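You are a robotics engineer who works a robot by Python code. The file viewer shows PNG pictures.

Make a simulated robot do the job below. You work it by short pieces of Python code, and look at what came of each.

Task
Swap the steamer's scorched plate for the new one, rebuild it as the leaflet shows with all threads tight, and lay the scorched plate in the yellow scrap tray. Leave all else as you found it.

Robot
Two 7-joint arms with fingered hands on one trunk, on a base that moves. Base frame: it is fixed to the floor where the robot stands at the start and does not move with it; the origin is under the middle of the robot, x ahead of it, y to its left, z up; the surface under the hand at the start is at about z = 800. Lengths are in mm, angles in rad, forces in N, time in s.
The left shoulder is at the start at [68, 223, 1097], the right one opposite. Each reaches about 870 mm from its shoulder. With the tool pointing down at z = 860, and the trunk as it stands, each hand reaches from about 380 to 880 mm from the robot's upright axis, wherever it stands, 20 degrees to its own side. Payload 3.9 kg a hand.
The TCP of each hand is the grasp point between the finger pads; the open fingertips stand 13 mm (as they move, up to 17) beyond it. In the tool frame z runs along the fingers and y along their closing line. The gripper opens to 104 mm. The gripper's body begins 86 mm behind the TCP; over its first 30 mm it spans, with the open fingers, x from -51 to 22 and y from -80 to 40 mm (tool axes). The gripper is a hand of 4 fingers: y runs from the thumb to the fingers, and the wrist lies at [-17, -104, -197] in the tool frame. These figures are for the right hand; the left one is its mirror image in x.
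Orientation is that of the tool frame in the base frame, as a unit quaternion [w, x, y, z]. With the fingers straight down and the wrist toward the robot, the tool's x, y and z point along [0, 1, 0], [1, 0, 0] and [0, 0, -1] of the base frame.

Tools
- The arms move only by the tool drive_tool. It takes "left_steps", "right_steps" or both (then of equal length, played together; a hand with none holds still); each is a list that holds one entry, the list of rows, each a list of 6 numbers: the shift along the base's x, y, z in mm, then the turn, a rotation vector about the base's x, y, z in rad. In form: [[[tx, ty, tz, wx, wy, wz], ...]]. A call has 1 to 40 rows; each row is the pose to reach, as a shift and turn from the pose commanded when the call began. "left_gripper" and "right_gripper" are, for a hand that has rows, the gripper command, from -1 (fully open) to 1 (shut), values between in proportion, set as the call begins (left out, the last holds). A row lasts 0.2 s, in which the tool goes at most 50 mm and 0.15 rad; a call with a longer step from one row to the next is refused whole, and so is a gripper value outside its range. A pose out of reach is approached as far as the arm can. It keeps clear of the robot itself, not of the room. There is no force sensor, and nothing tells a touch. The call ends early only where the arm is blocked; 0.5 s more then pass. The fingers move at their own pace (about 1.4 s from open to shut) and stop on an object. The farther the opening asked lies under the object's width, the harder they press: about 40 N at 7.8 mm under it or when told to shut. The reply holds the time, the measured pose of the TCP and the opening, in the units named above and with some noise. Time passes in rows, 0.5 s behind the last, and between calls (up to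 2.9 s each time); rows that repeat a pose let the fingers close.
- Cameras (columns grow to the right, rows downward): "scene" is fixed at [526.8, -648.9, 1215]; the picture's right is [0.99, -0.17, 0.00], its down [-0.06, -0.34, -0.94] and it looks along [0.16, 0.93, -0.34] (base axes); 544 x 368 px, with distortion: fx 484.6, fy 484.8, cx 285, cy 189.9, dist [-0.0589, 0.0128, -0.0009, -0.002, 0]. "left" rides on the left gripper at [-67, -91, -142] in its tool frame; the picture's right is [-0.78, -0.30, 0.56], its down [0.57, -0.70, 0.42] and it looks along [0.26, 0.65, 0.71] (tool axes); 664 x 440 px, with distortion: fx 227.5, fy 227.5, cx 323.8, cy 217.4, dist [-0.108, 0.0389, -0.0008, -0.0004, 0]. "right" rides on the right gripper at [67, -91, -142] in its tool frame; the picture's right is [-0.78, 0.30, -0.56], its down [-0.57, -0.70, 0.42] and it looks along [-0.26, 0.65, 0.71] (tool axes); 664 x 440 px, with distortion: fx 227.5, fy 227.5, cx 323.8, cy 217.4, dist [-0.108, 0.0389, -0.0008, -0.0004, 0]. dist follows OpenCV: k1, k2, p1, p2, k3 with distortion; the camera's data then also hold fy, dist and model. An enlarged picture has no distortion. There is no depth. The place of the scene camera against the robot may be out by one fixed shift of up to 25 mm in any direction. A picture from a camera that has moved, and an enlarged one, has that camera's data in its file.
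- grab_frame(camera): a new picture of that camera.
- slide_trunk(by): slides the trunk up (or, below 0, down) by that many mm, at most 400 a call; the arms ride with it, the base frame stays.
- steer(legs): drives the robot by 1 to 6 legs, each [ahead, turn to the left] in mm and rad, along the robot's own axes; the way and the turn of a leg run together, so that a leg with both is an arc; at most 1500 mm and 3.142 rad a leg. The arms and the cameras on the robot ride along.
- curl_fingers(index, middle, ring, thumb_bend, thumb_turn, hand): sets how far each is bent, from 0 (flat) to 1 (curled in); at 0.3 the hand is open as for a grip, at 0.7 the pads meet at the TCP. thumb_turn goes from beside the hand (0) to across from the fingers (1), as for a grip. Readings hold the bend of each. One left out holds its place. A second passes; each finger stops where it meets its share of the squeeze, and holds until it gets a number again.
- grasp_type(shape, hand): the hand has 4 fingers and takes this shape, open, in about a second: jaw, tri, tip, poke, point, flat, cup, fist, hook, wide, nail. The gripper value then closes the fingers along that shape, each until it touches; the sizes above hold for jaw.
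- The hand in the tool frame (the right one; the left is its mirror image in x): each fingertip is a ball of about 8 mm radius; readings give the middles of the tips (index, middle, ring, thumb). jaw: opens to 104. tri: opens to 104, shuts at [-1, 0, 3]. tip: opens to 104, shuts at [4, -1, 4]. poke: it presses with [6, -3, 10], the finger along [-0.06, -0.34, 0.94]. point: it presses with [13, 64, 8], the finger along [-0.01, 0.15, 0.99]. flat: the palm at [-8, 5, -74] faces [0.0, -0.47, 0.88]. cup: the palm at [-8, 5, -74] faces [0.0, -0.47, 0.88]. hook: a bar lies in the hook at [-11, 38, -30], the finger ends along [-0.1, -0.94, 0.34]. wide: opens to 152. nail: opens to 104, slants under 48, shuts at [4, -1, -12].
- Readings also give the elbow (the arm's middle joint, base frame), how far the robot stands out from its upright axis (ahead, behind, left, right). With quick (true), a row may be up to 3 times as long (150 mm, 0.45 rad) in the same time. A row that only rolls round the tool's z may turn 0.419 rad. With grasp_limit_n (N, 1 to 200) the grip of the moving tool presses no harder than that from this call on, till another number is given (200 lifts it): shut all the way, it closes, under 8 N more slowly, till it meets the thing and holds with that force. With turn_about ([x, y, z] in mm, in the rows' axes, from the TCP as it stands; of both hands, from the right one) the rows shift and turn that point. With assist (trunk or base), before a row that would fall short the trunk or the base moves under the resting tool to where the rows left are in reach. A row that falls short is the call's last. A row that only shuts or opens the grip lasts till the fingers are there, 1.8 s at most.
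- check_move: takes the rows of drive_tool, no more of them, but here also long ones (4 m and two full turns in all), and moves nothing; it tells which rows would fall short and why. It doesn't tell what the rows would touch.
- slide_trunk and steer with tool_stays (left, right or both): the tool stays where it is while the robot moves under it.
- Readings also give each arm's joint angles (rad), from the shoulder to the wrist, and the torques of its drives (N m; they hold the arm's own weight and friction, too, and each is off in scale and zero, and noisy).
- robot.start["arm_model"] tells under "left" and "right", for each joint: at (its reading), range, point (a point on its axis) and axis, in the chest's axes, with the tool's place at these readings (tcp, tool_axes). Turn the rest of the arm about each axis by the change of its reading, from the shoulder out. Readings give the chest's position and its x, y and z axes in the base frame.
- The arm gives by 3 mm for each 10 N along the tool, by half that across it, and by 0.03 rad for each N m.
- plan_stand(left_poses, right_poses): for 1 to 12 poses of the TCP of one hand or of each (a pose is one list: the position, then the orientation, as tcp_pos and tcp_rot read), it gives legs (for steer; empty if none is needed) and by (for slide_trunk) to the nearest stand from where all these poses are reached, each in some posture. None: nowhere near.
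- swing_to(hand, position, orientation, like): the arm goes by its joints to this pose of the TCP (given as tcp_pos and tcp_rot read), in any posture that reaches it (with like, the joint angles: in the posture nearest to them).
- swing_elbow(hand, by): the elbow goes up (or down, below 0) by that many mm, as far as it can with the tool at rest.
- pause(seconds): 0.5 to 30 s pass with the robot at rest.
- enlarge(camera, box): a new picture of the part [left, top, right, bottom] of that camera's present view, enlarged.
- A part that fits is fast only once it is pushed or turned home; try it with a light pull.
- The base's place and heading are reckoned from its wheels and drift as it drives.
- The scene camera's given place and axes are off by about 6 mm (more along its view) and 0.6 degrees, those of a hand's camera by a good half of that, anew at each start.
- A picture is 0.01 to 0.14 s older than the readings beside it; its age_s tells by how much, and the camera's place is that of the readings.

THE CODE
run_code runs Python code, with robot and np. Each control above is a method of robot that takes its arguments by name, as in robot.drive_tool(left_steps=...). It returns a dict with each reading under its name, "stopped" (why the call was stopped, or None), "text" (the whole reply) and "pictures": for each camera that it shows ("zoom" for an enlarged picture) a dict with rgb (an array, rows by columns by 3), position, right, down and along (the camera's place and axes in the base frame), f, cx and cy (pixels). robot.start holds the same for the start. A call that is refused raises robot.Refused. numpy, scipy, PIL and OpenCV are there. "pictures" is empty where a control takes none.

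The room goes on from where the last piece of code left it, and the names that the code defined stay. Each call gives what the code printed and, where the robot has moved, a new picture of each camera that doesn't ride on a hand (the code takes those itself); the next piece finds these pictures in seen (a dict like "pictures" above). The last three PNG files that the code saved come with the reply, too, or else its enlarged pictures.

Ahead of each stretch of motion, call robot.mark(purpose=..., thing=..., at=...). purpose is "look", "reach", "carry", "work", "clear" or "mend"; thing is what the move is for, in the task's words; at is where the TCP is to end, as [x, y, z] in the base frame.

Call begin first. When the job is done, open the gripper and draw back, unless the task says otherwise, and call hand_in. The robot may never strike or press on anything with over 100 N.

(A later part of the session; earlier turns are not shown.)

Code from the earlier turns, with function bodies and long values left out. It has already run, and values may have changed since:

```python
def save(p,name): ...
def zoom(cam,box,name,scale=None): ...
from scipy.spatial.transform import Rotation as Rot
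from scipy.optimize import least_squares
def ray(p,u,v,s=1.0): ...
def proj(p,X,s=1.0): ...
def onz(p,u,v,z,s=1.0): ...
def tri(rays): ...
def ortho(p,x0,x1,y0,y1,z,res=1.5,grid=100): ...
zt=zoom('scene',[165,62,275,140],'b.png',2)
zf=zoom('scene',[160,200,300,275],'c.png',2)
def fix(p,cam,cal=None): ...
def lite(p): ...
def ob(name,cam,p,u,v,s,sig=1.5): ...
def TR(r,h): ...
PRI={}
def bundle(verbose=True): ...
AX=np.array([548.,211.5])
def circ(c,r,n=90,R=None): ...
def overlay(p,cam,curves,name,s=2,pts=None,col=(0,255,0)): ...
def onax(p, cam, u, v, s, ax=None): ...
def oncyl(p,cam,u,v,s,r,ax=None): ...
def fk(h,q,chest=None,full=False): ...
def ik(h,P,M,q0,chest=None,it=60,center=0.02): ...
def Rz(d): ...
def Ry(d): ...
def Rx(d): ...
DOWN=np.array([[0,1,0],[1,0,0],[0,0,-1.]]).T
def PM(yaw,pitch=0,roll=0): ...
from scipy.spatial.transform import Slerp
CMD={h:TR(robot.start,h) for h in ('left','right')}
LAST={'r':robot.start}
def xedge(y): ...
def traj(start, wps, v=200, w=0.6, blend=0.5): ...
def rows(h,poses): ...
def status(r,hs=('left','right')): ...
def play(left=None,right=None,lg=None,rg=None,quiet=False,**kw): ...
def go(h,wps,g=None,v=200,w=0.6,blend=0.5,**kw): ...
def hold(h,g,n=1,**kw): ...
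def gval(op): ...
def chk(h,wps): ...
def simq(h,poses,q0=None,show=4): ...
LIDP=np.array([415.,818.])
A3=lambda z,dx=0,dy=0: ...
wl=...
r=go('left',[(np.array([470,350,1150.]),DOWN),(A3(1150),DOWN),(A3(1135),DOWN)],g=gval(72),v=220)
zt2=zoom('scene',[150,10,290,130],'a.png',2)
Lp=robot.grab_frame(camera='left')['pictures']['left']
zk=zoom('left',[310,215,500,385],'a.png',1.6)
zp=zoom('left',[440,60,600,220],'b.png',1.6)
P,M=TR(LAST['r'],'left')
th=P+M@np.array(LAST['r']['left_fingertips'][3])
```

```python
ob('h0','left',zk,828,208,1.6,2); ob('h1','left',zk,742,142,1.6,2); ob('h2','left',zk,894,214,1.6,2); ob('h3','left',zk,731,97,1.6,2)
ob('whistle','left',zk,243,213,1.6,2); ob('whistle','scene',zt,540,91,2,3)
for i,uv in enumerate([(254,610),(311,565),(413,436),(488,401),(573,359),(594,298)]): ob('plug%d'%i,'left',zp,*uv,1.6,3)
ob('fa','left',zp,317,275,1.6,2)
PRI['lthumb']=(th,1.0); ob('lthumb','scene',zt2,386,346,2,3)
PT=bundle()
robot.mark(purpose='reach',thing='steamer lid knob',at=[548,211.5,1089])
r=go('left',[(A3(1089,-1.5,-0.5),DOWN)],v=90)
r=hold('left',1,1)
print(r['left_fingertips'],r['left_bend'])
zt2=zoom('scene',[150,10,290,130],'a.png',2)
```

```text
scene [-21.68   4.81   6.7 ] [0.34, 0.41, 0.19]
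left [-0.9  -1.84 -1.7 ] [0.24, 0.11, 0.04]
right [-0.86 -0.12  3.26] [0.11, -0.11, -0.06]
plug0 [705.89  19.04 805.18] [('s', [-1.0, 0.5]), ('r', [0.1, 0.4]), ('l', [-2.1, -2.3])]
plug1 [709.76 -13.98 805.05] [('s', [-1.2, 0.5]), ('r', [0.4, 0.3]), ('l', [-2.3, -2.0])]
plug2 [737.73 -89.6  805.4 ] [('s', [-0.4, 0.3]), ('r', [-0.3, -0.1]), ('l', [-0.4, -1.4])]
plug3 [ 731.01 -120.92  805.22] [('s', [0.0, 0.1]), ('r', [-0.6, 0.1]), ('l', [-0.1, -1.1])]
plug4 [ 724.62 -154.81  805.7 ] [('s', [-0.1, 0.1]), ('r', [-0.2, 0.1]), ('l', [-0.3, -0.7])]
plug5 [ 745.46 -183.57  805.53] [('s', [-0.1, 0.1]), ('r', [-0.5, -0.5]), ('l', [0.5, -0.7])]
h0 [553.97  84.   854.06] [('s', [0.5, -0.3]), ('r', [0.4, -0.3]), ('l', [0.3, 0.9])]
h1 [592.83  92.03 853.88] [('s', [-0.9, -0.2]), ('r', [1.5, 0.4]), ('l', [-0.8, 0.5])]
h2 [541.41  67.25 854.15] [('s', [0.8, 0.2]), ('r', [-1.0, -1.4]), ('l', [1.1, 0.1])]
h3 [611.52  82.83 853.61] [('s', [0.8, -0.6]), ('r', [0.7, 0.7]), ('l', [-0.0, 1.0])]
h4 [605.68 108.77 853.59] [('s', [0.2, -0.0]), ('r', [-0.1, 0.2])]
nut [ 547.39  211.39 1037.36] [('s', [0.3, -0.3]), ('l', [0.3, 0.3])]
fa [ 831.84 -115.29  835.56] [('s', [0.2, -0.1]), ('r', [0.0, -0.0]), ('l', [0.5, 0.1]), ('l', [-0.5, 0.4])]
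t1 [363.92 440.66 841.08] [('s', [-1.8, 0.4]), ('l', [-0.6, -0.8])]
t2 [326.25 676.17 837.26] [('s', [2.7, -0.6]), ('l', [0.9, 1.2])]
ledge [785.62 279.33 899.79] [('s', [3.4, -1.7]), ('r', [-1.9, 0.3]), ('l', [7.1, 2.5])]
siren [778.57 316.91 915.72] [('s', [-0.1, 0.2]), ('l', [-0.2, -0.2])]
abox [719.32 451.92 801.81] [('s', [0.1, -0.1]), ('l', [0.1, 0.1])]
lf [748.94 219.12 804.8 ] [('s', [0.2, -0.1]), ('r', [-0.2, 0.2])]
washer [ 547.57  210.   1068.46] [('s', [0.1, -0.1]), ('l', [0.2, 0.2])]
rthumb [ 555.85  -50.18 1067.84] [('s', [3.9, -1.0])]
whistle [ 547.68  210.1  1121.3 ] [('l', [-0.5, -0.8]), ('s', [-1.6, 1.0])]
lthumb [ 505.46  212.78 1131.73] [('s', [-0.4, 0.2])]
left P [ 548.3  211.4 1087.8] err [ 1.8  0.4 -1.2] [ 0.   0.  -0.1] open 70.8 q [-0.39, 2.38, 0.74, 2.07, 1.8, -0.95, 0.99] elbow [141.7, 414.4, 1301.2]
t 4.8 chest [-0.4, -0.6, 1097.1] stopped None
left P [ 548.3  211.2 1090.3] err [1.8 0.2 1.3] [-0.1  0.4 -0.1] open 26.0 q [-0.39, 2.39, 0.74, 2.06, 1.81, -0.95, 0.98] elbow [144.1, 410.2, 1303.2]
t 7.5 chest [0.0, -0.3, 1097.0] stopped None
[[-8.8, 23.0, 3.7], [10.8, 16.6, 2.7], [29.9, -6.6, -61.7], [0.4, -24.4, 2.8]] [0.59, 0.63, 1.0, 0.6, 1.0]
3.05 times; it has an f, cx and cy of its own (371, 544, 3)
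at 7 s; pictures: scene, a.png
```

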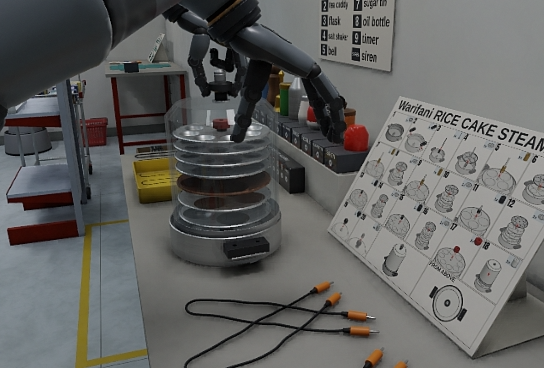

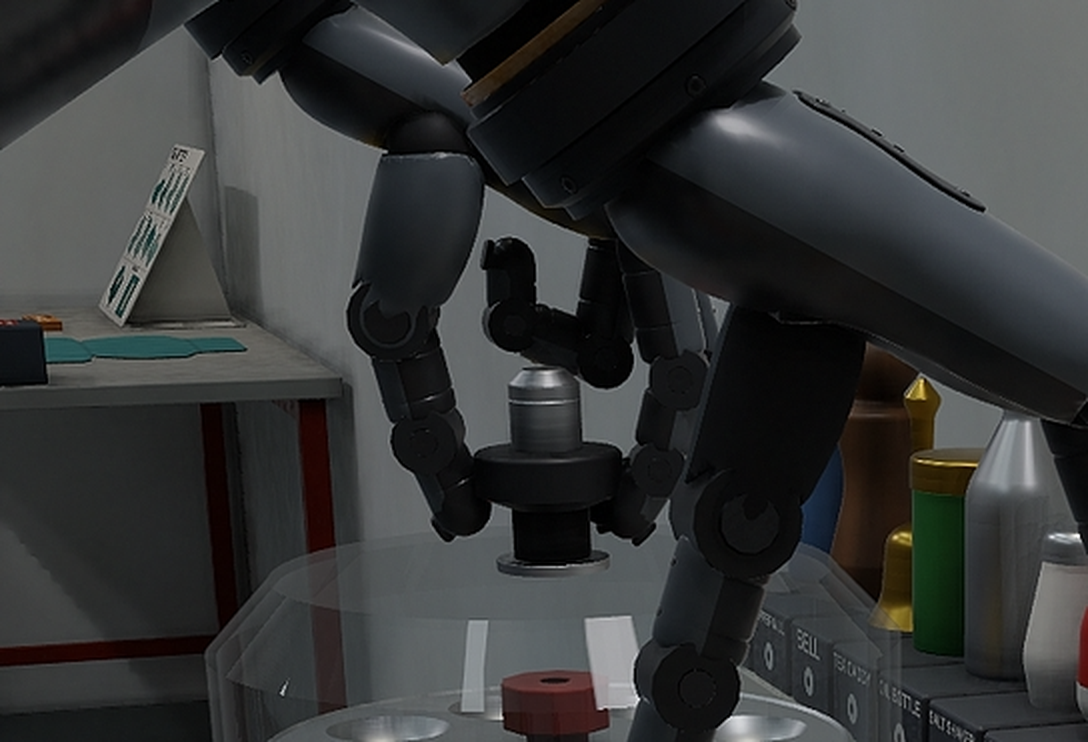

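```python
robot.mark(purpose='carry',thing='steamer lid',at=[415,818,1040])
r=go('left',[(A3(1140,-1.5,-0.5),DOWN)],v=70)
print(r['left_fingertips'],r['left_joint torques'])
zz=zoom('scene',[140,40,310,275],'a.png',2)
zk=zoom('left',[290,190,530,420],'b.png',1.6)
```

```text
left P [ 549.4  213.7 1135.9] err [ 2.9  2.7 -4.1] [-0.2  0.6  0. ] open 20.6 q [-0.36, 2.41, 0.8, 1.96, 1.92, -1.04, 0.89] elbow [141.7, 402.8, 1308.1]
t 9.4 chest [3.2, 1.6, 1096.6] stopped None
[[-8.6, 21.7, 3.4], [11.0, 11.1, 1.8], [30.3, -3.8, -63.7], [2.3, -22.3, 1.9]] [18.87, 2.5, 9.77, -11.59, -5.45, 1.64, 0.19]
1.57 times; it has an f, cx and cy of its own (371, 544, 3)
1.78 times; it has an f, cx and cy of its own (441, 664, 3)
at 10 s; pictures: scene, a.png, b.png
```

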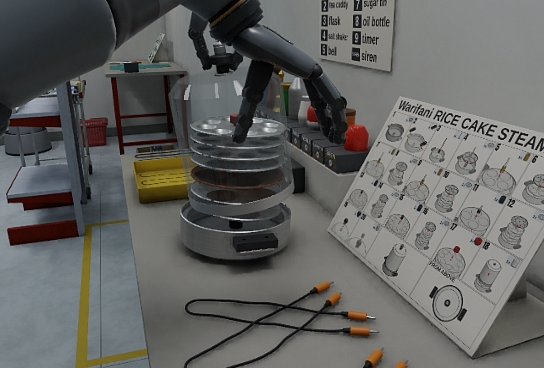

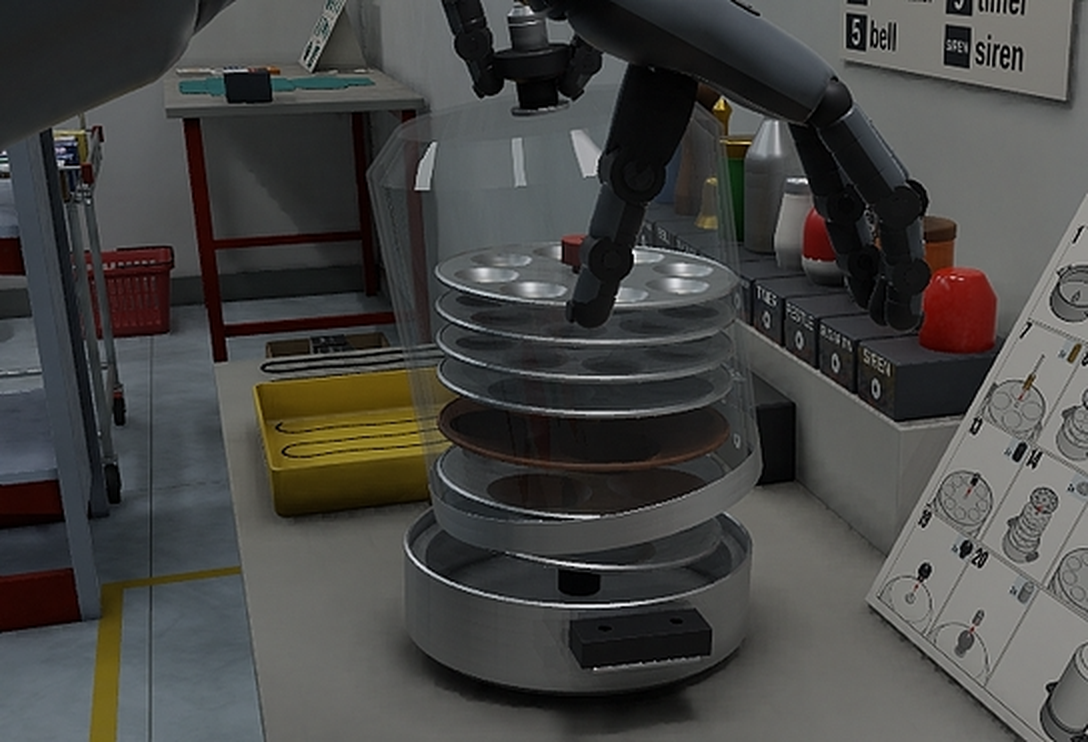

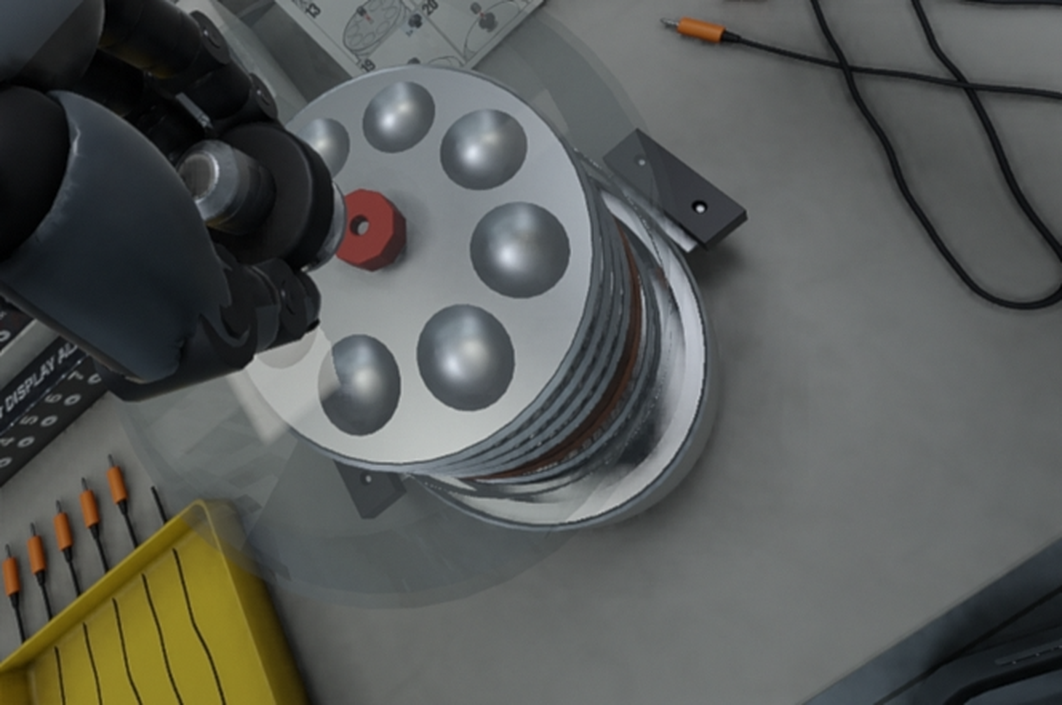

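```python
zq=zoom('scene',[165,170,305,280],'a.png',2)
zw=zoom('scene',[170,30,270,100],'b.png',2)
zr4=zoom('right',[0,40,220,380],'c.png',1.6)
print('nut',tri([ray(fix(zz,'scene'),583,240,2),ray(fix(zk,'left'),359,224,1.6)]))
print('h0',tri([ray(fix(zz,'scene'),605,628,2),ray(fix(zk,'left'),699,206,1.6)]))
print('h1',tri([ray(fix(zz,'scene'),679,619,2),ray(fix(zk,'left'),641,160,1.6)]))
```

```text
3.36 times; it has an f, cx and cy of its own (371, 544, 3)
5.22 times; it has an f, cx and cy of its own (371, 544, 3)
1.20 times; it has an f, cx and cy of its own (441, 664, 3)
nut (array([ 578.48,  218.92, 1044.09]), [2.6, 2.6])
h0 (array([571.73,  92.39, 859.98]), [1.3, 1.3])
h1 (array([611.38,  99.41, 858.26]), [0.2, 0.2])
at 10 s; pictures: a.png, b.png, c.png
```

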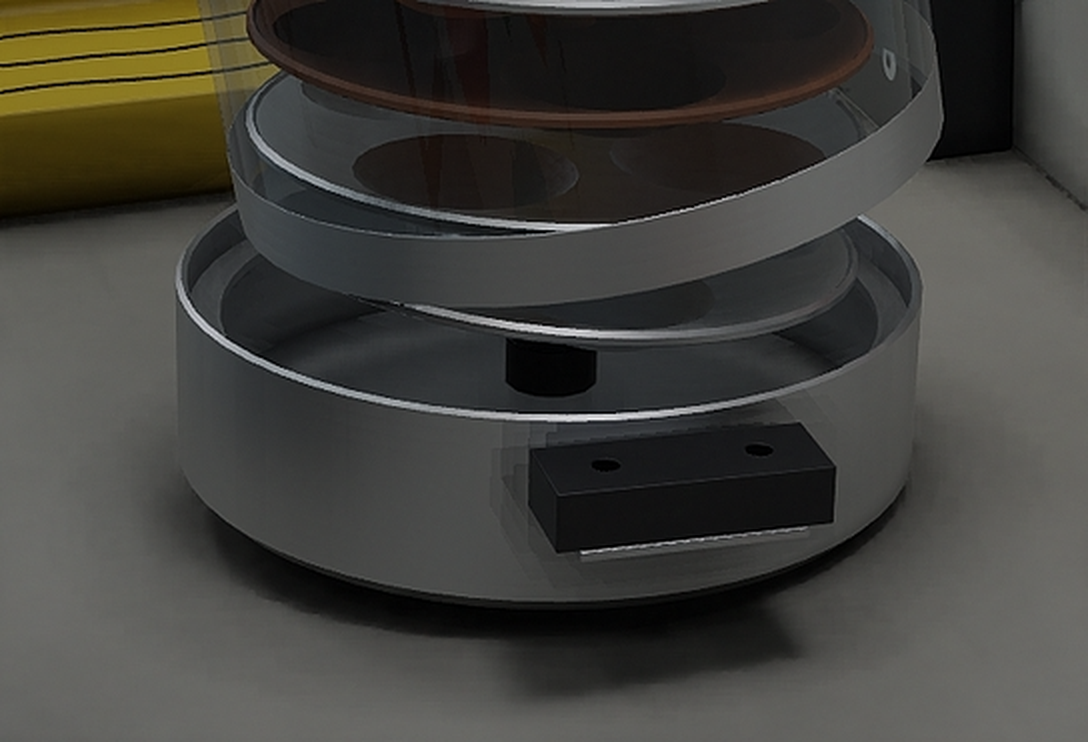

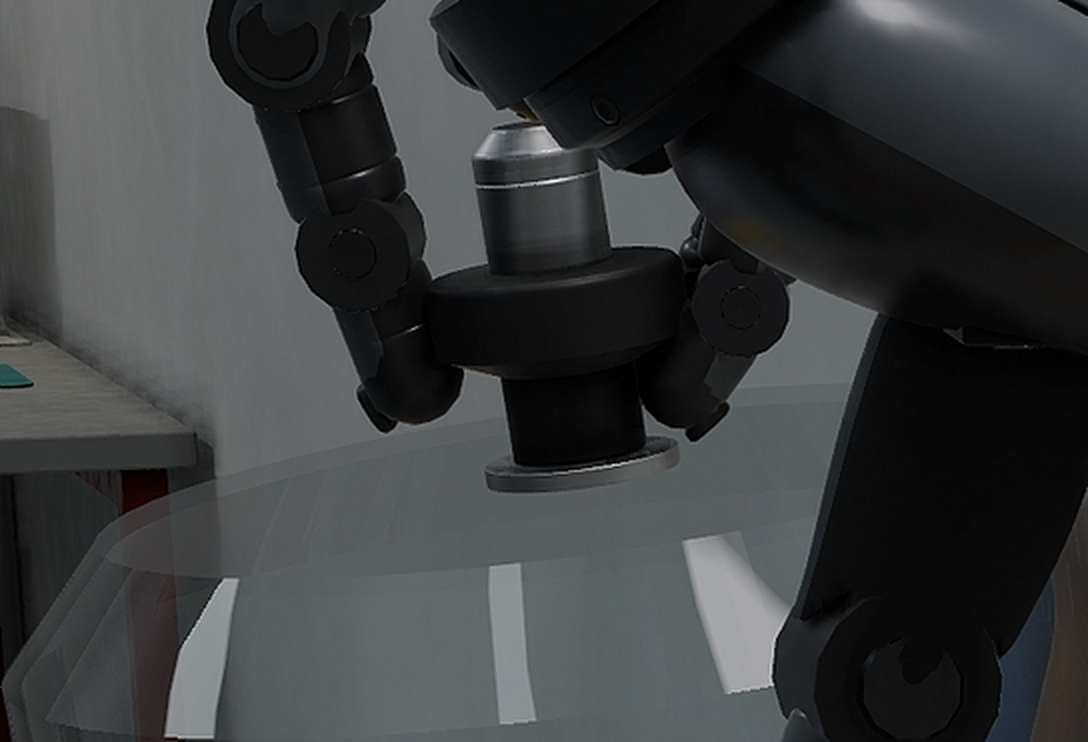

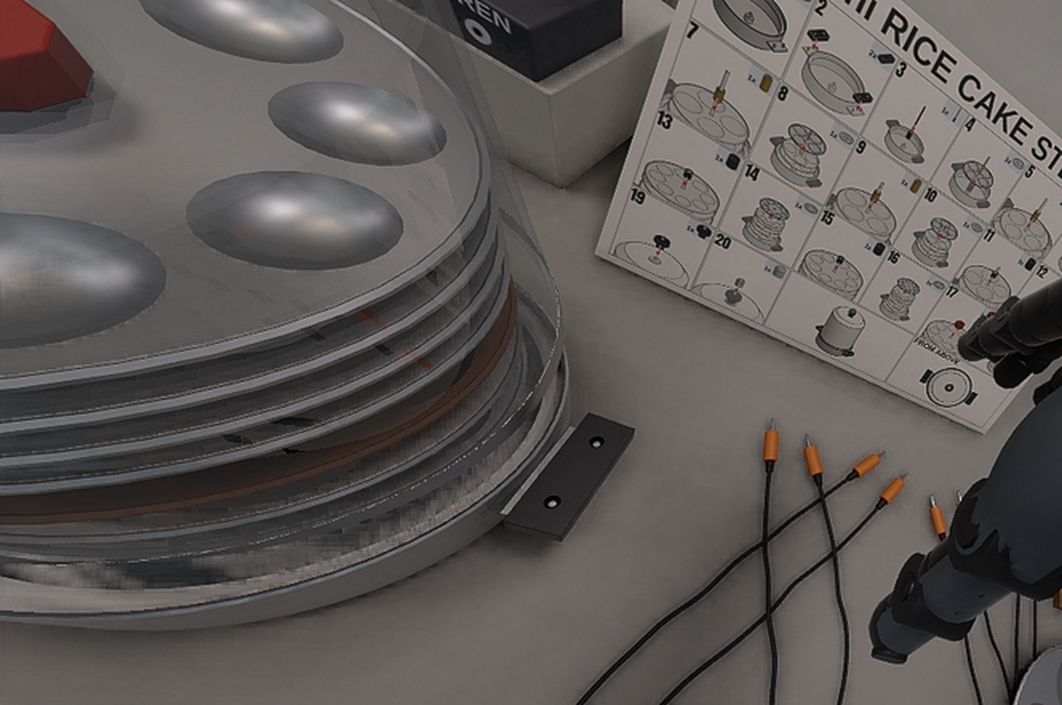

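```python
def ringres(p,cam,uvs,s,c,n,r):
    # distance (mm) of rays from a circle, measured in the picture plane
    n=n/np.linalg.norm(n); a=np.cross(n,[0,1,0]); a/=np.linalg.norm(a); b=np.cross(n,a)
    t=np.linspace(0,2*np.pi,721); C=c+r*(np.outer(np.cos(t),a)+np.outer(np.sin(t),b))
    q=fix(p,cam); U=proj(q,C,s); out=[]
    for uv in uvs:
        d=np.linalg.norm(U[:-1]-uv,axis=1); i=d.argmin(); e=U[i+1]-U[i-1 if i else -2]; e/=np.linalg.norm(e)
        out.append(e[0]*(uv[1]-U[i,1])-e[1]*(uv[0]-U[i,0]))
    return np.array(out)
def nvec(a,b): v=np.array([a,b,1.]); return v/np.linalg.norm(v)
def Rn(n):
    n=n/np.linalg.norm(n); ax=np.cross([0,0,1],n); s=np.linalg.norm(ax)
    return Rot.from_rotvec(ax/max(s,1e-9)*np.arcsin(s)).as_matrix()
AX=np.array([547.5,210.8]); ZT=799.5
print('band top',oncyl(zf,'scene',510,332,2,101.5),'pot rim',oncyl(zf,'scene',510,377,2,106.5),'pot bottom',oncyl(zf,'scene',510,599,2,90))
print([onax(zf,'scene',*uv,2) for uv in [(73,245),(942,190),(92,205),(918,160)]])
top=[(240,170),(300,212),(400,232),(500,236),(600,226),(700,205),(800,172),(880,128),(930,72)]
bot=[(246,240),(300,280),(400,303),(500,306),(600,297),(700,275),(800,240),(880,198),(940,138)]
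def f(x):
    W=x[:3]; n=nvec(x[3],x[4])
    return np.concatenate([ringres(zq,'scene',top,2,W-n*x[5],n,x[7])/2,ringres(zq,'scene',bot,2,W-n*x[6],n,x[7])/2,
      (proj(fix(zw,'scene'),W,2)[0]-[582,457])/2,(proj(fix(zw,'scene'),W+n*52.8,2)[0]-[523,130])/4,(proj(fix(zk,'left'),W+n*52.8,1.6)[0]-[197,175])/3,[(x[7]-101)/0.5]])
res=least_squares(f,[555,211,1115,-.15,0,208,228,101]); print(res.x,np.degrees(res.x[3:5]),res.fun.round(1)); LIDX=res.x
rim=[(181,290),(220,345),(300,385),(400,408),(540,419),(700,412),(800,388),(880,345),(916,295),(215,222),(885,230)]
loc={'h0':PT['h0'],'h1':PT['h1'],'nut':PT['nut']}; B0=np.array([*AX,ZT])
def g(x):
    R=Rot.from_rotvec(x[3:6]).as_matrix(); T=lambda X:R@(X-B0)+x[:3]
    return np.concatenate([ringres(zq,'scene',rim,2,T(np.array([*AX,x[6]])),R[:,2],106)/2,
      proj(fix(zq,'scene'),T(loc['h0']),2)[0]-[606,465],proj(fix(zq,'scene'),T(loc['h1']),2)[0]-[759,450],
      proj(fix(zk,'left'),T(loc['h0']),1.6)[0]-[699,206],proj(fix(zk,'left'),T(loc['h1']),1.6)[0]-[641,160],proj(fix(zk,'left'),T(loc['nut']),1.6)[0]-[359,224],
      proj(fix(zr4,'right'),T(loc['h0']),1.6)[0]-[552,502],proj(fix(zr4,'right'),T(loc['h1']),1.6)[0]-[597,442]])
res=least_squares(g,[560,215,805,0,.05,0,853]); print(res.x,np.degrees(res.x[3:6]),res.fun.round(1)); POTX=res.x
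```

```text
band top [540.99 109.51 865.92] pot rim [540.31 104.54 857.52] pot bottom [538.76 121.23 794.44]
[array([-105.16,  848.98]), array([105.78, 851.61]), array([-99.88, 859.12]), array([ 99.84, 859.94])]
[ 554.86  214.09 1118.24   -0.12   -0.06  203.27  223.29  100.84] [-6.84 -3.44] [-2.8 -0.4 -0.6  0.4  0.3  0.3  0.9  0.8 -0.5  1.4  2.   0.9  0.1 -0.2
 -1.1 -1.6 -0.8  0.6 -0.1  0.   1.6 -1.3  1.3  2.  -0.3]
[565.03 219.72 805.54   0.     0.06  -0.03 855.96] [ 0.02  3.72 -1.87] [-3.1  1.   2.   0.7 -1.1 -0.7 -1.9 -4.9 -5.2 -5.3 -1.6  1.4 -1.6  0.3
 -0.4  2.4  3.7  2.1  3.   1.   3.6  1.1 -2.4  0.5 -1.2]
at 10 s; pictures: none, as the robot has not moved
```

```python
robot.mark(purpose='mend',thing='steamer lid jammed on the plates',at=[562,218,1121])
M1=Ry(4.0)@Rx(-2.0)@DOWN
r=go('left',[(np.array([551,213,1126.]),Ry(1.0)@Rx(-.5)@DOWN),(np.array([560.5,217.5,1121.]),M1)],v=16,w=0.1)
print(r['left_fingertips'],r['left_joint torques'])
zq=zoom('scene',[165,170,305,280],'a.png',2)
zw=zoom('scene',[170,35,270,105],'b.png',2)
zk=zoom('left',[290,190,530,420],'c.png',1.6)
```

```text
left P [ 562.1  217.8 1123.3] err [1.6 0.3 2.3] [-0.  -0.2 -0.1] open 20.6 q [-0.48, 2.43, 0.87, 1.87, 1.97, -1.05, 0.83] elbow [157.3, 403.2, 1307.3]
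t 12.0 chest [0.1, -0.2, 1097.4] stopped None
[[-8.6, 21.7, 3.4], [11.0, 11.1, 1.8], [30.3, -3.8, -63.7], [2.2, -21.7, 2.6]] [16.83, 1.31, 8.42, -10.62, -4.41, 1.53, 0.23]
3.36 times; it has an f, cx and cy of its own (371, 544, 3)
5.23 times; it has an f, cx and cy of its own (371, 544, 3)
1.78 times; it has an f, cx and cy of its own (441, 664, 3)
at 12 s; pictures: scene, a.png, b.png, c.png
```

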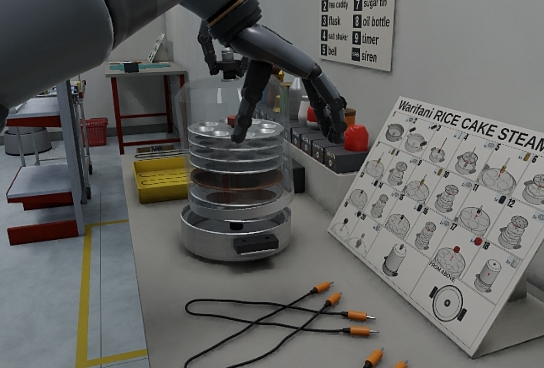

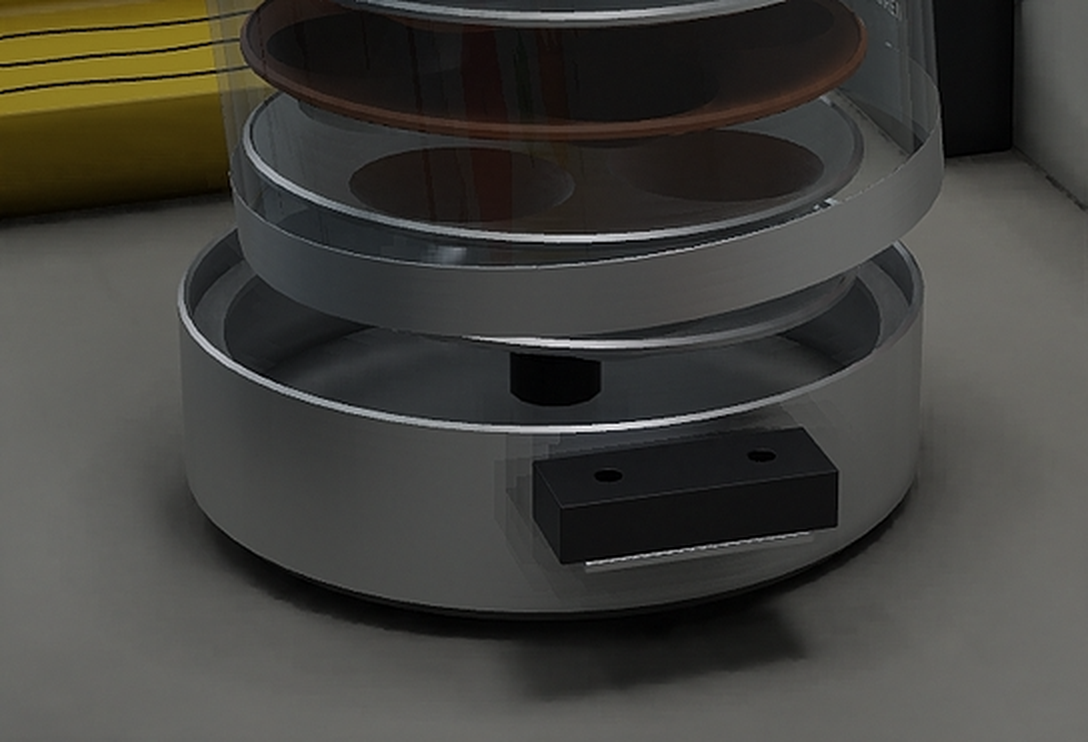

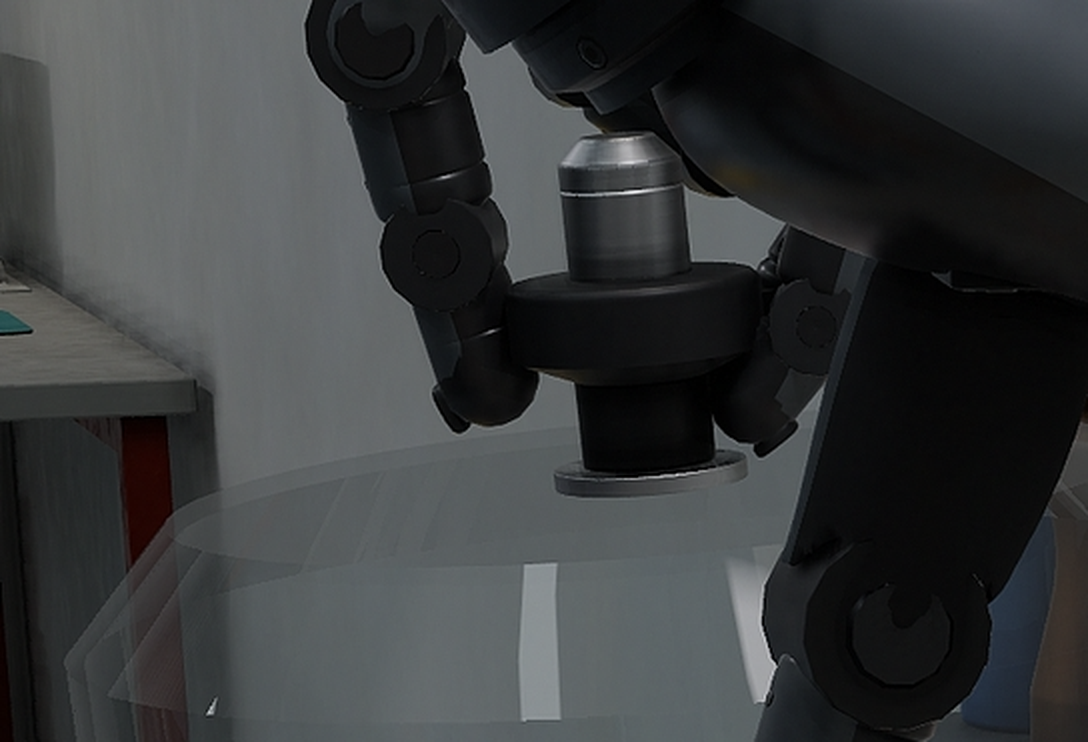

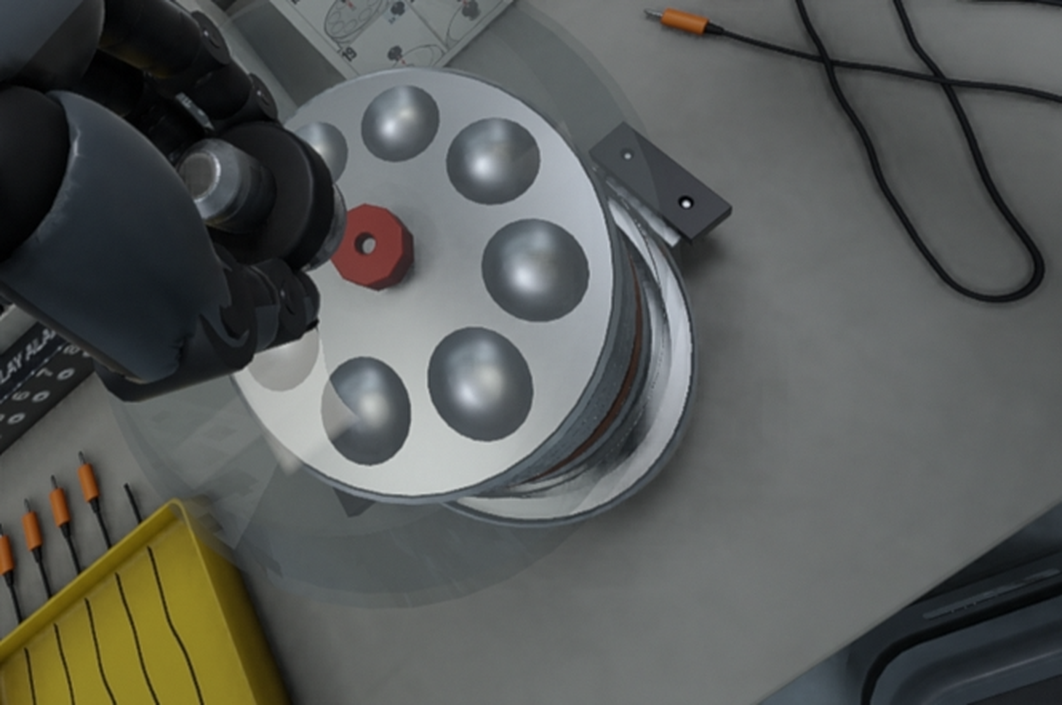

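```python
top=[(236,190),(300,238),(400,261),(500,267),(600,262),(700,246),(800,215),(880,179),(935,120)]
bot=[(245,262),(300,304),(400,331),(500,337),(600,331),(700,314),(800,283),(880,246),(938,188)]
def f(x):
    W=x[:3]; n=nvec(x[3],x[4])
    return np.concatenate([ringres(zq,'scene',top,2,W-n*x[5],n,x[7])/2,ringres(zq,'scene',bot,2,W-n*x[6],n,x[7])/2,
      (proj(fix(zw,'scene'),W,2)[0]-[650,465])/2,(proj(fix(zw,'scene'),W+n*52.8,2)[0]-[616,137])/4,(proj(fix(zk,'left'),W+n*52.8,1.6)[0]-[198,174])/3,[(x[7]-101)/0.5]])
res=least_squares(f,[565,218,1105,-.05,0,203,223,101]); print(res.x,np.degrees(res.x[3:5]),res.fun.round(1)); LIDX=res.x
rim=[(181,300),(220,358),(300,397),(400,419),(540,429),(700,420),(800,395),(880,352),(919,298)]
def g(x):
    R=Rot.from_rotvec(x[3:6]).as_matrix(); T=lambda X:R@(X-B0)+x[:3]
    return np.concatenate([ringres(zq,'scene',rim,2,T(np.array([*AX,x[6]])),R[:,2],x[7])/2,
      proj(fix(zq,'scene'),T(loc['h0']),2)[0]-[608,475],proj(fix(zq,'scene'),T(loc['h1']),2)[0]-[762,455],
      proj(fix(zk,'left'),T(loc['h0']),1.6)[0]-[685,201],proj(fix(zk,'left'),T(loc['h1']),1.6)[0]-[627,154],proj(fix(zk,'left'),T(loc['nut']),1.6)[0]-[365,242]])
res=least_squares(g,[560,215,805,0,.05,0,853,104]); print(res.x,np.degrees(res.x[3:6]),res.fun.round(1)); POTX=res.x
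```

```text
[ 565.77  218.25 1107.67   -0.06   -0.04  203.64  223.22  100.76] [-3.71 -2.38] [-1.8  0.7  0.3  0.1  0.2  0.2 -0.8  0.5 -0.1  0.3  1.8  1.5  0.5 -0.4
 -1.  -1.8 -0.6  0.2 -0.3  0.   0.1 -0.5  0.6  1.1 -0.5]
[566.49 219.73 803.19   0.01   0.04  -0.03 855.29 103.89] [ 0.29  2.15 -1.59] [-0.2  1.   0.8 -0.4 -1.3  0.4  0.4 -0.8 -0.   2.2 -1.3 -0.2  0.5  1.4
  2.3  0.8  1.4  0.4  0.5]
at 12 s; pictures: none, as the robot has not moved
```

```python
M2=Ry(3.7)@Rx(-2.4)@M1
r=go('left',[(np.array([562.2,219.6,1116.]),M2)],v=12,w=0.07)
print(r['left_fingertips'],r['left_joint torques'])
zq=zoom('scene',[165,170,305,280],'a.png',2)
zw=zoom('scene',[170,35,270,105],'b.png',2)
zk=zoom('left',[290,190,530,420],'c.png',1.6)
```

```text
left P [ 564.2  220.6 1118.6] err [2.  1.  2.6] [ 0.1 -0.3 -0.1] open 20.3 q [-0.52, 2.45, 0.89, 1.8, 2.06, -1.08, 0.76] elbow [163.6, 399.6, 1307.0]
t 14.0 chest [0.3, -0.1, 1097.4] stopped None
[[-8.6, 21.7, 3.4], [11.1, 10.6, 0.9], [30.3, -3.8, -63.7], [2.2, -21.7, 2.6]] [17.43, 0.88, 8.38, -9.96, -3.65, 1.44, 0.26]
3.36 times; it has an f, cx and cy of its own (371, 544, 3)
5.23 times; it has an f, cx and cy of its own (371, 544, 3)
1.78 times; it has an f, cx and cy of its own (441, 664, 3)
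at 14 s; pictures: scene, a.png, b.png, c.png
```

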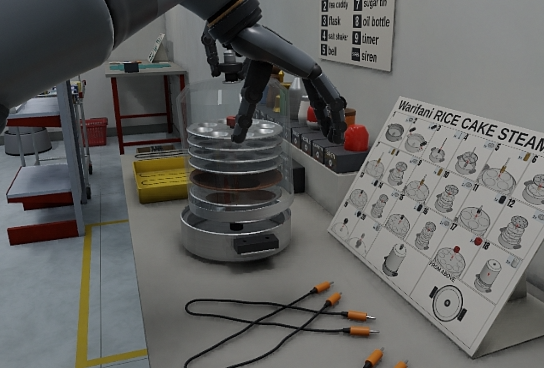

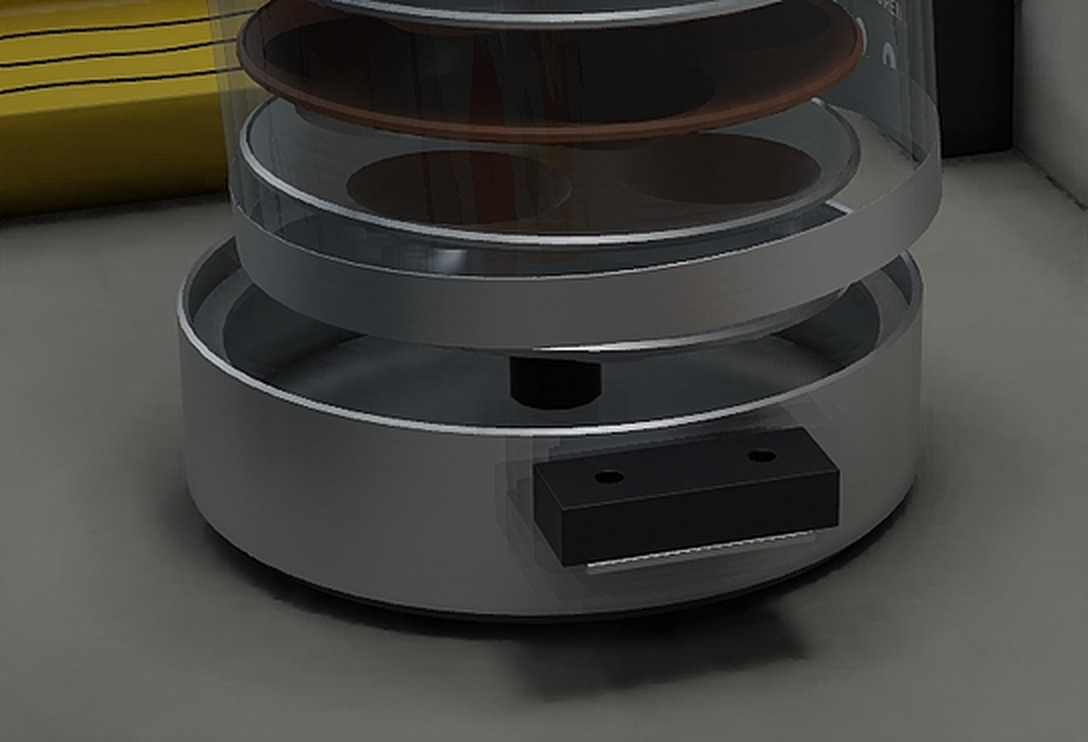

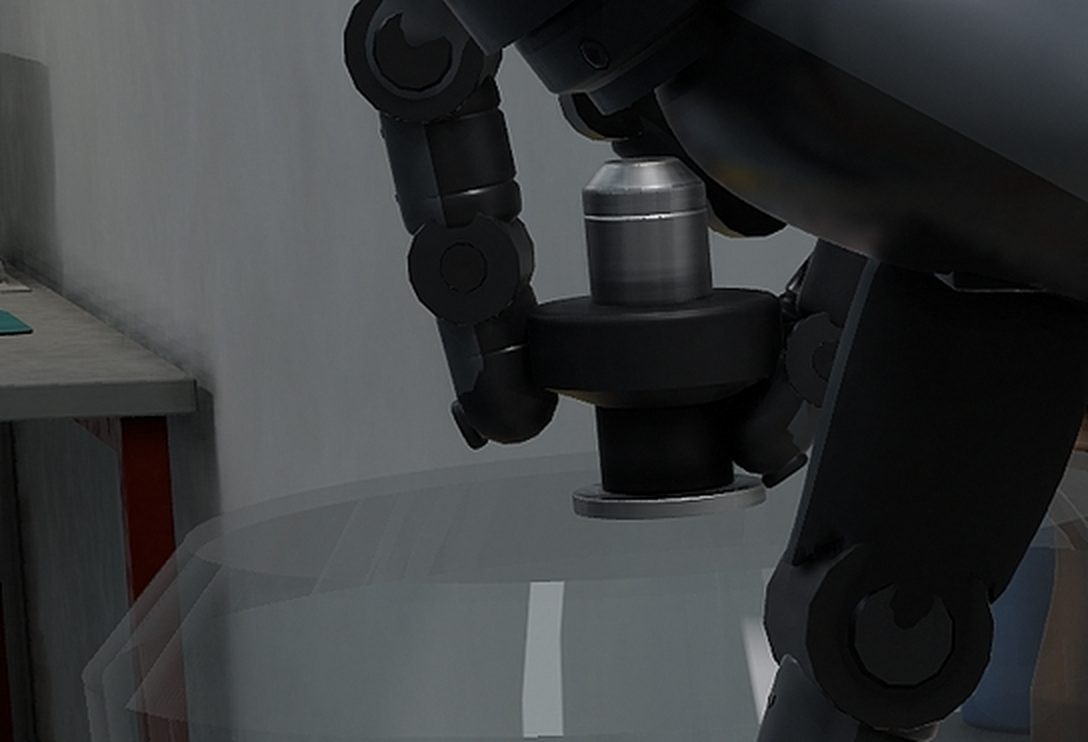

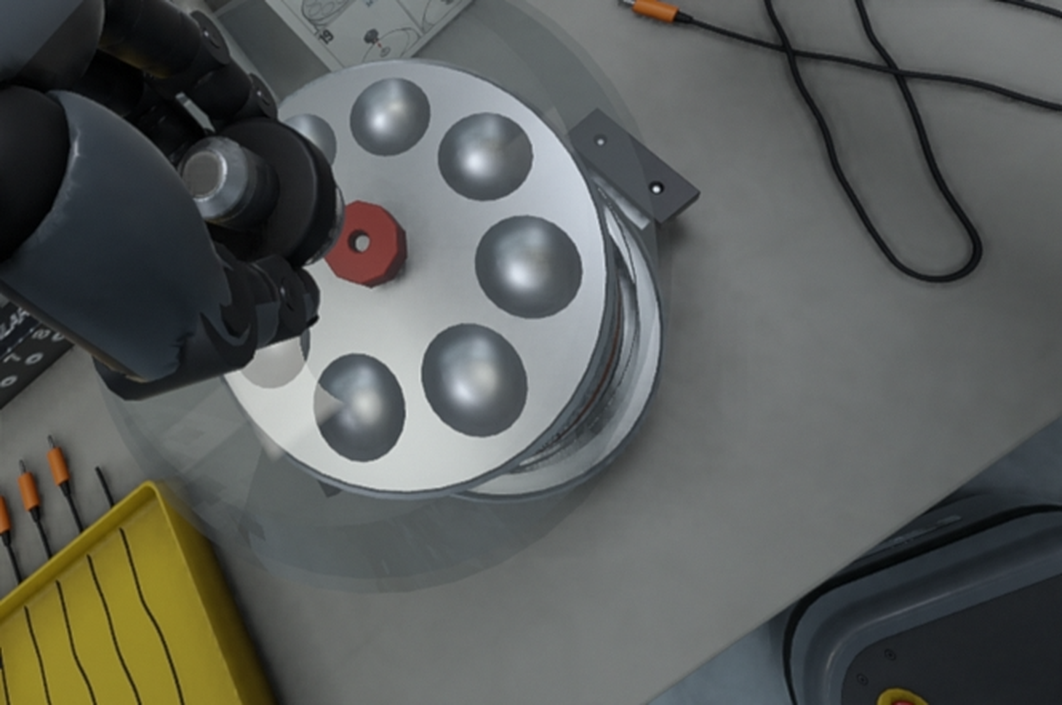

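```python
r=go('left',[(np.array([563.5,218.8,1114.]),DOWN)],g=gval(26),v=12,w=0.25,grasp_limit_n=15)
print(r['left_fingertips'],r['left_joint torques'])
zq=zoom('scene',[165,170,305,280],'a.png',2)
zw=zoom('scene',[170,35,270,105],'b.png',2)
zk=zoom('left',[290,190,530,420],'c.png',1.6)
```

```text
left P [ 565.3  220.2 1118.4] err [1.8 1.4 4.4] [-0.2  0.   0. ] open 24.2 q [-0.45, 2.41, 0.82, 1.94, 1.86, -1.0, 0.89] elbow [152.3, 405.7, 1305.8]
t 15.7 chest [0.1, 1.1, 1097.7] stopped None
[[-9.2, 20.4, 3.2], [10.9, 20.6, 3.6], [29.9, -7.1, -54.0], [1.6, -23.1, 2.9]] [9.63, 3.57, 5.26, -3.43, -0.71, 0.44, 0.1]
3.36 times; it has an f, cx and cy of its own (371, 544, 3)
5.23 times; it has an f, cx and cy of its own (371, 544, 3)
1.78 times; it has an f, cx and cy of its own (441, 664, 3)
at 16 s; pictures: scene, a.png, b.png, c.png
```

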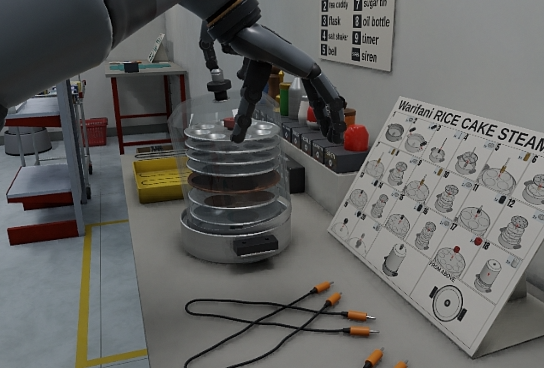

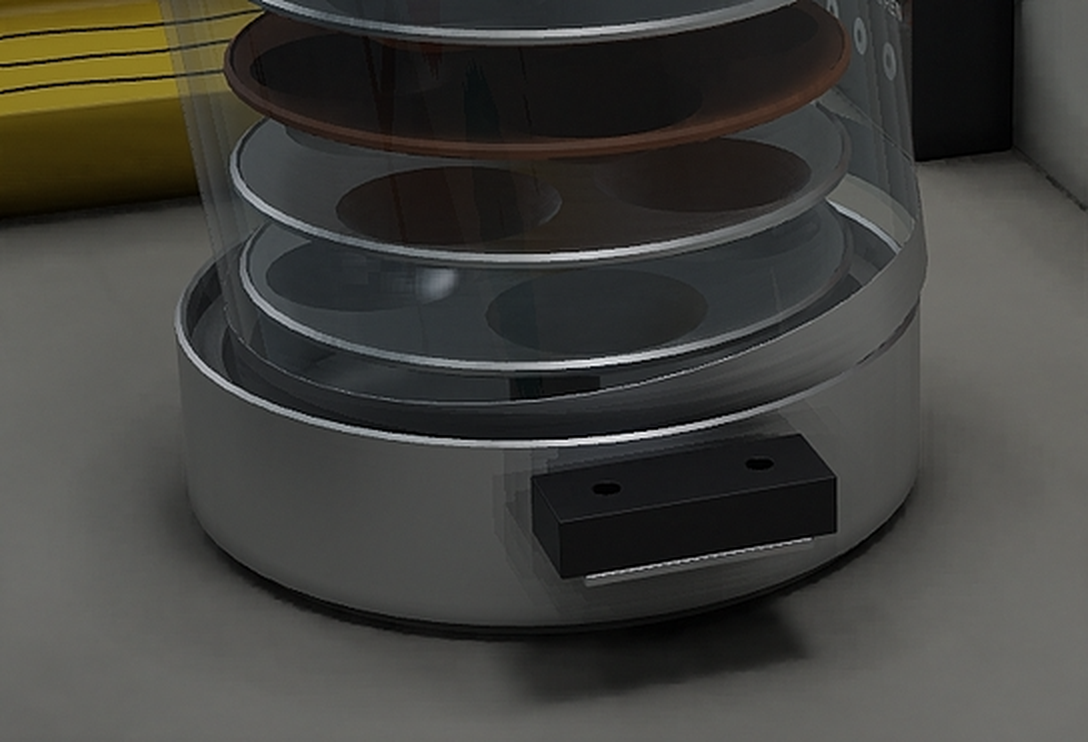

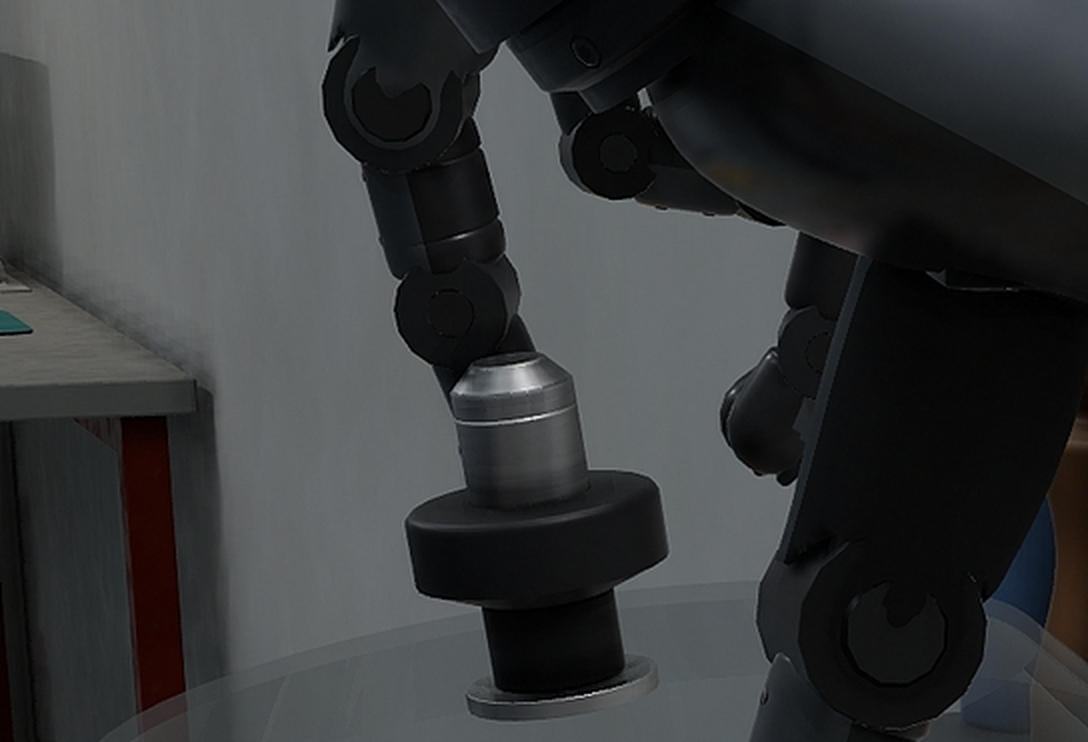

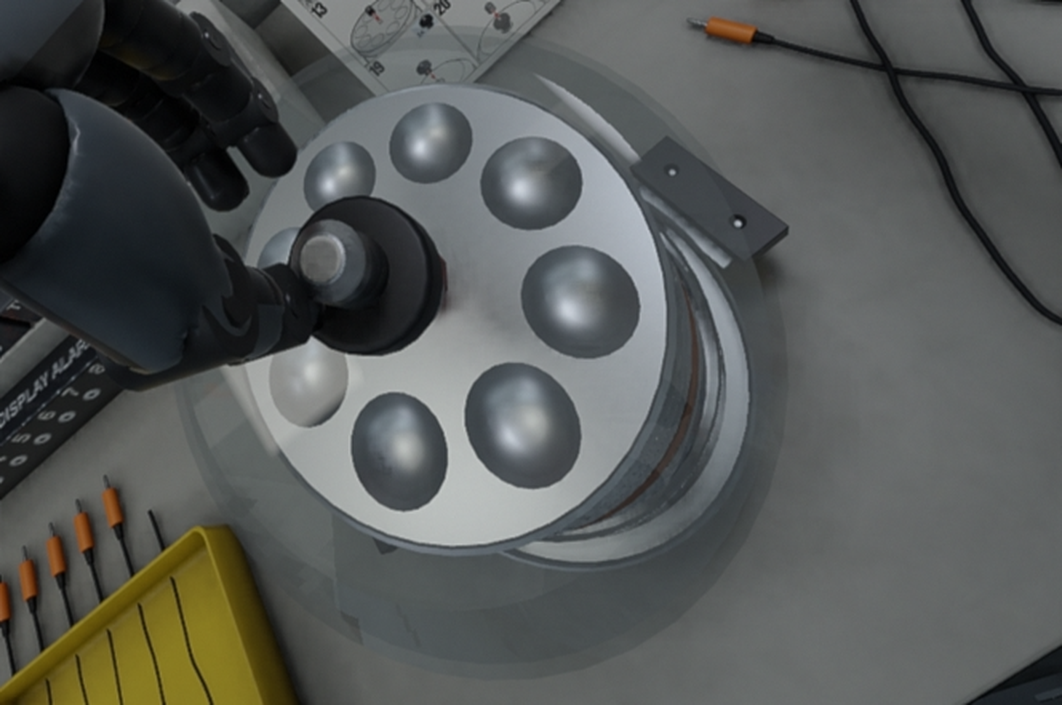

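```python
top=[(235,335),(300,377),(400,398),(500,402),(600,393),(700,368),(800,327),(880,275),(917,225)]
def f(x):
    W=x[:3]; n=nvec(x[3],x[4])
    return np.concatenate([ringres(zq,'scene',top,2,W-n*x[5],n,x[6])/2,
      (proj(fix(zw,'scene'),W,2)[0]-[562,684])/2,(proj(fix(zw,'scene'),W+n*52.8,2)[0]-[504,359])/2,(proj(fix(zk,'left'),W+n*52.8,1.6)[0]-[319,254])/2,[(x[6]-100.8)/0.5,(x[5]-203.5)/1]])
res=least_squares(f,[555,210,1075,-.1,0,203,101]); print(res.x,np.degrees(res.x[3:5]),res.fun.round(1)); LIDX=res.x
rim=[(178,325),(220,380),(300,415),(400,435),(540,443),(700,431),(800,402)]
def g(x):
    R=Rot.from_rotvec(x[3:6]).as_matrix(); T=lambda X:R@(X-B0)+x[:3]
    return np.concatenate([ringres(zq,'scene',rim,2,T(np.array([*AX,x[6]])),R[:,2],x[7])/2,
      proj(fix(zq,'scene'),T(loc['h0']),2)[0]-[606,488],proj(fix(zq,'scene'),T(loc['h1']),2)[0]-[759,464],
      proj(fix(zk,'left'),T(loc['h0']),1.6)[0]-[738,221],proj(fix(zk,'left'),T(loc['h1']),1.6)[0]-[672,171]])
res=least_squares(g,[560,215,805,0,.05,0,853,104]); print(res.x,np.degrees(res.x[3:6]),res.fun.round(1)); POTX=res.x
W=LIDX[:3]; n=nvec(*LIDX[3:5]); Rl=Rn(n)
overlay(zw,'scene',[circ(W+n*h,r,R=Rl) for h,r in [(0,16),(19,21.2),(31,21.2),(52.8,6)]],'a.png',2)
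overlay(zk,'left',[circ(W+n*h,r,R=Rl) for h,r in [(19,21.2),(31,21.2),(52.8,6),(-203.5,100.8)]]+[circ([565.5,219.7,1018],87.5)],'b.png',1.6)
def wrench(h,r,r0):
    _,_,pts,axs=fk(h,r[h+'_joint angles'],r['chest position'],True); P=TR(r,h)[0]
    J=np.concatenate([np.cross(axs,(P-pts)/1000),axs],1); return J
J=wrench('left',LAST['r'],None); d=np.array([17.43,0.88,8.38,-9.96,-3.65,1.44,0.26])-np.array(LAST['r']['left_joint torques'])
print(np.linalg.lstsq(J,d,rcond=None)[0], J[:,2], d/J[:,2])
```

```text
[ 549.58  210.87 1073.82   -0.13   -0.06  203.47  100.64] [-7.18 -3.66] [-0.1 -0.4 -1.  -0.1  1.   0.4 -0.1  0.4 -0.3  0.4 -1.8  2.3  0.4  2.2
  3.2 -0.3 -0. ]
[567.56 219.33 798.63  -0.     0.01  -0.03 856.09 104.88] [-0.14  0.65 -1.7 ] [-0.2  0.5 -0.1 -0.9 -0.9  1.2  0.3  2.2 -1.6  0.9  0.7  1.2  3.3  1.8
  1.7]
[-3.01  6.53 13.36 -0.03 -2.23  0.43] [ 0.47 -0.07  0.35 -0.32 -0.11  0.08  0.01] [16.48 39.53  9.03 20.6  27.07 13.02 14.57]
at 16 s; pictures: a.png, b.png
```

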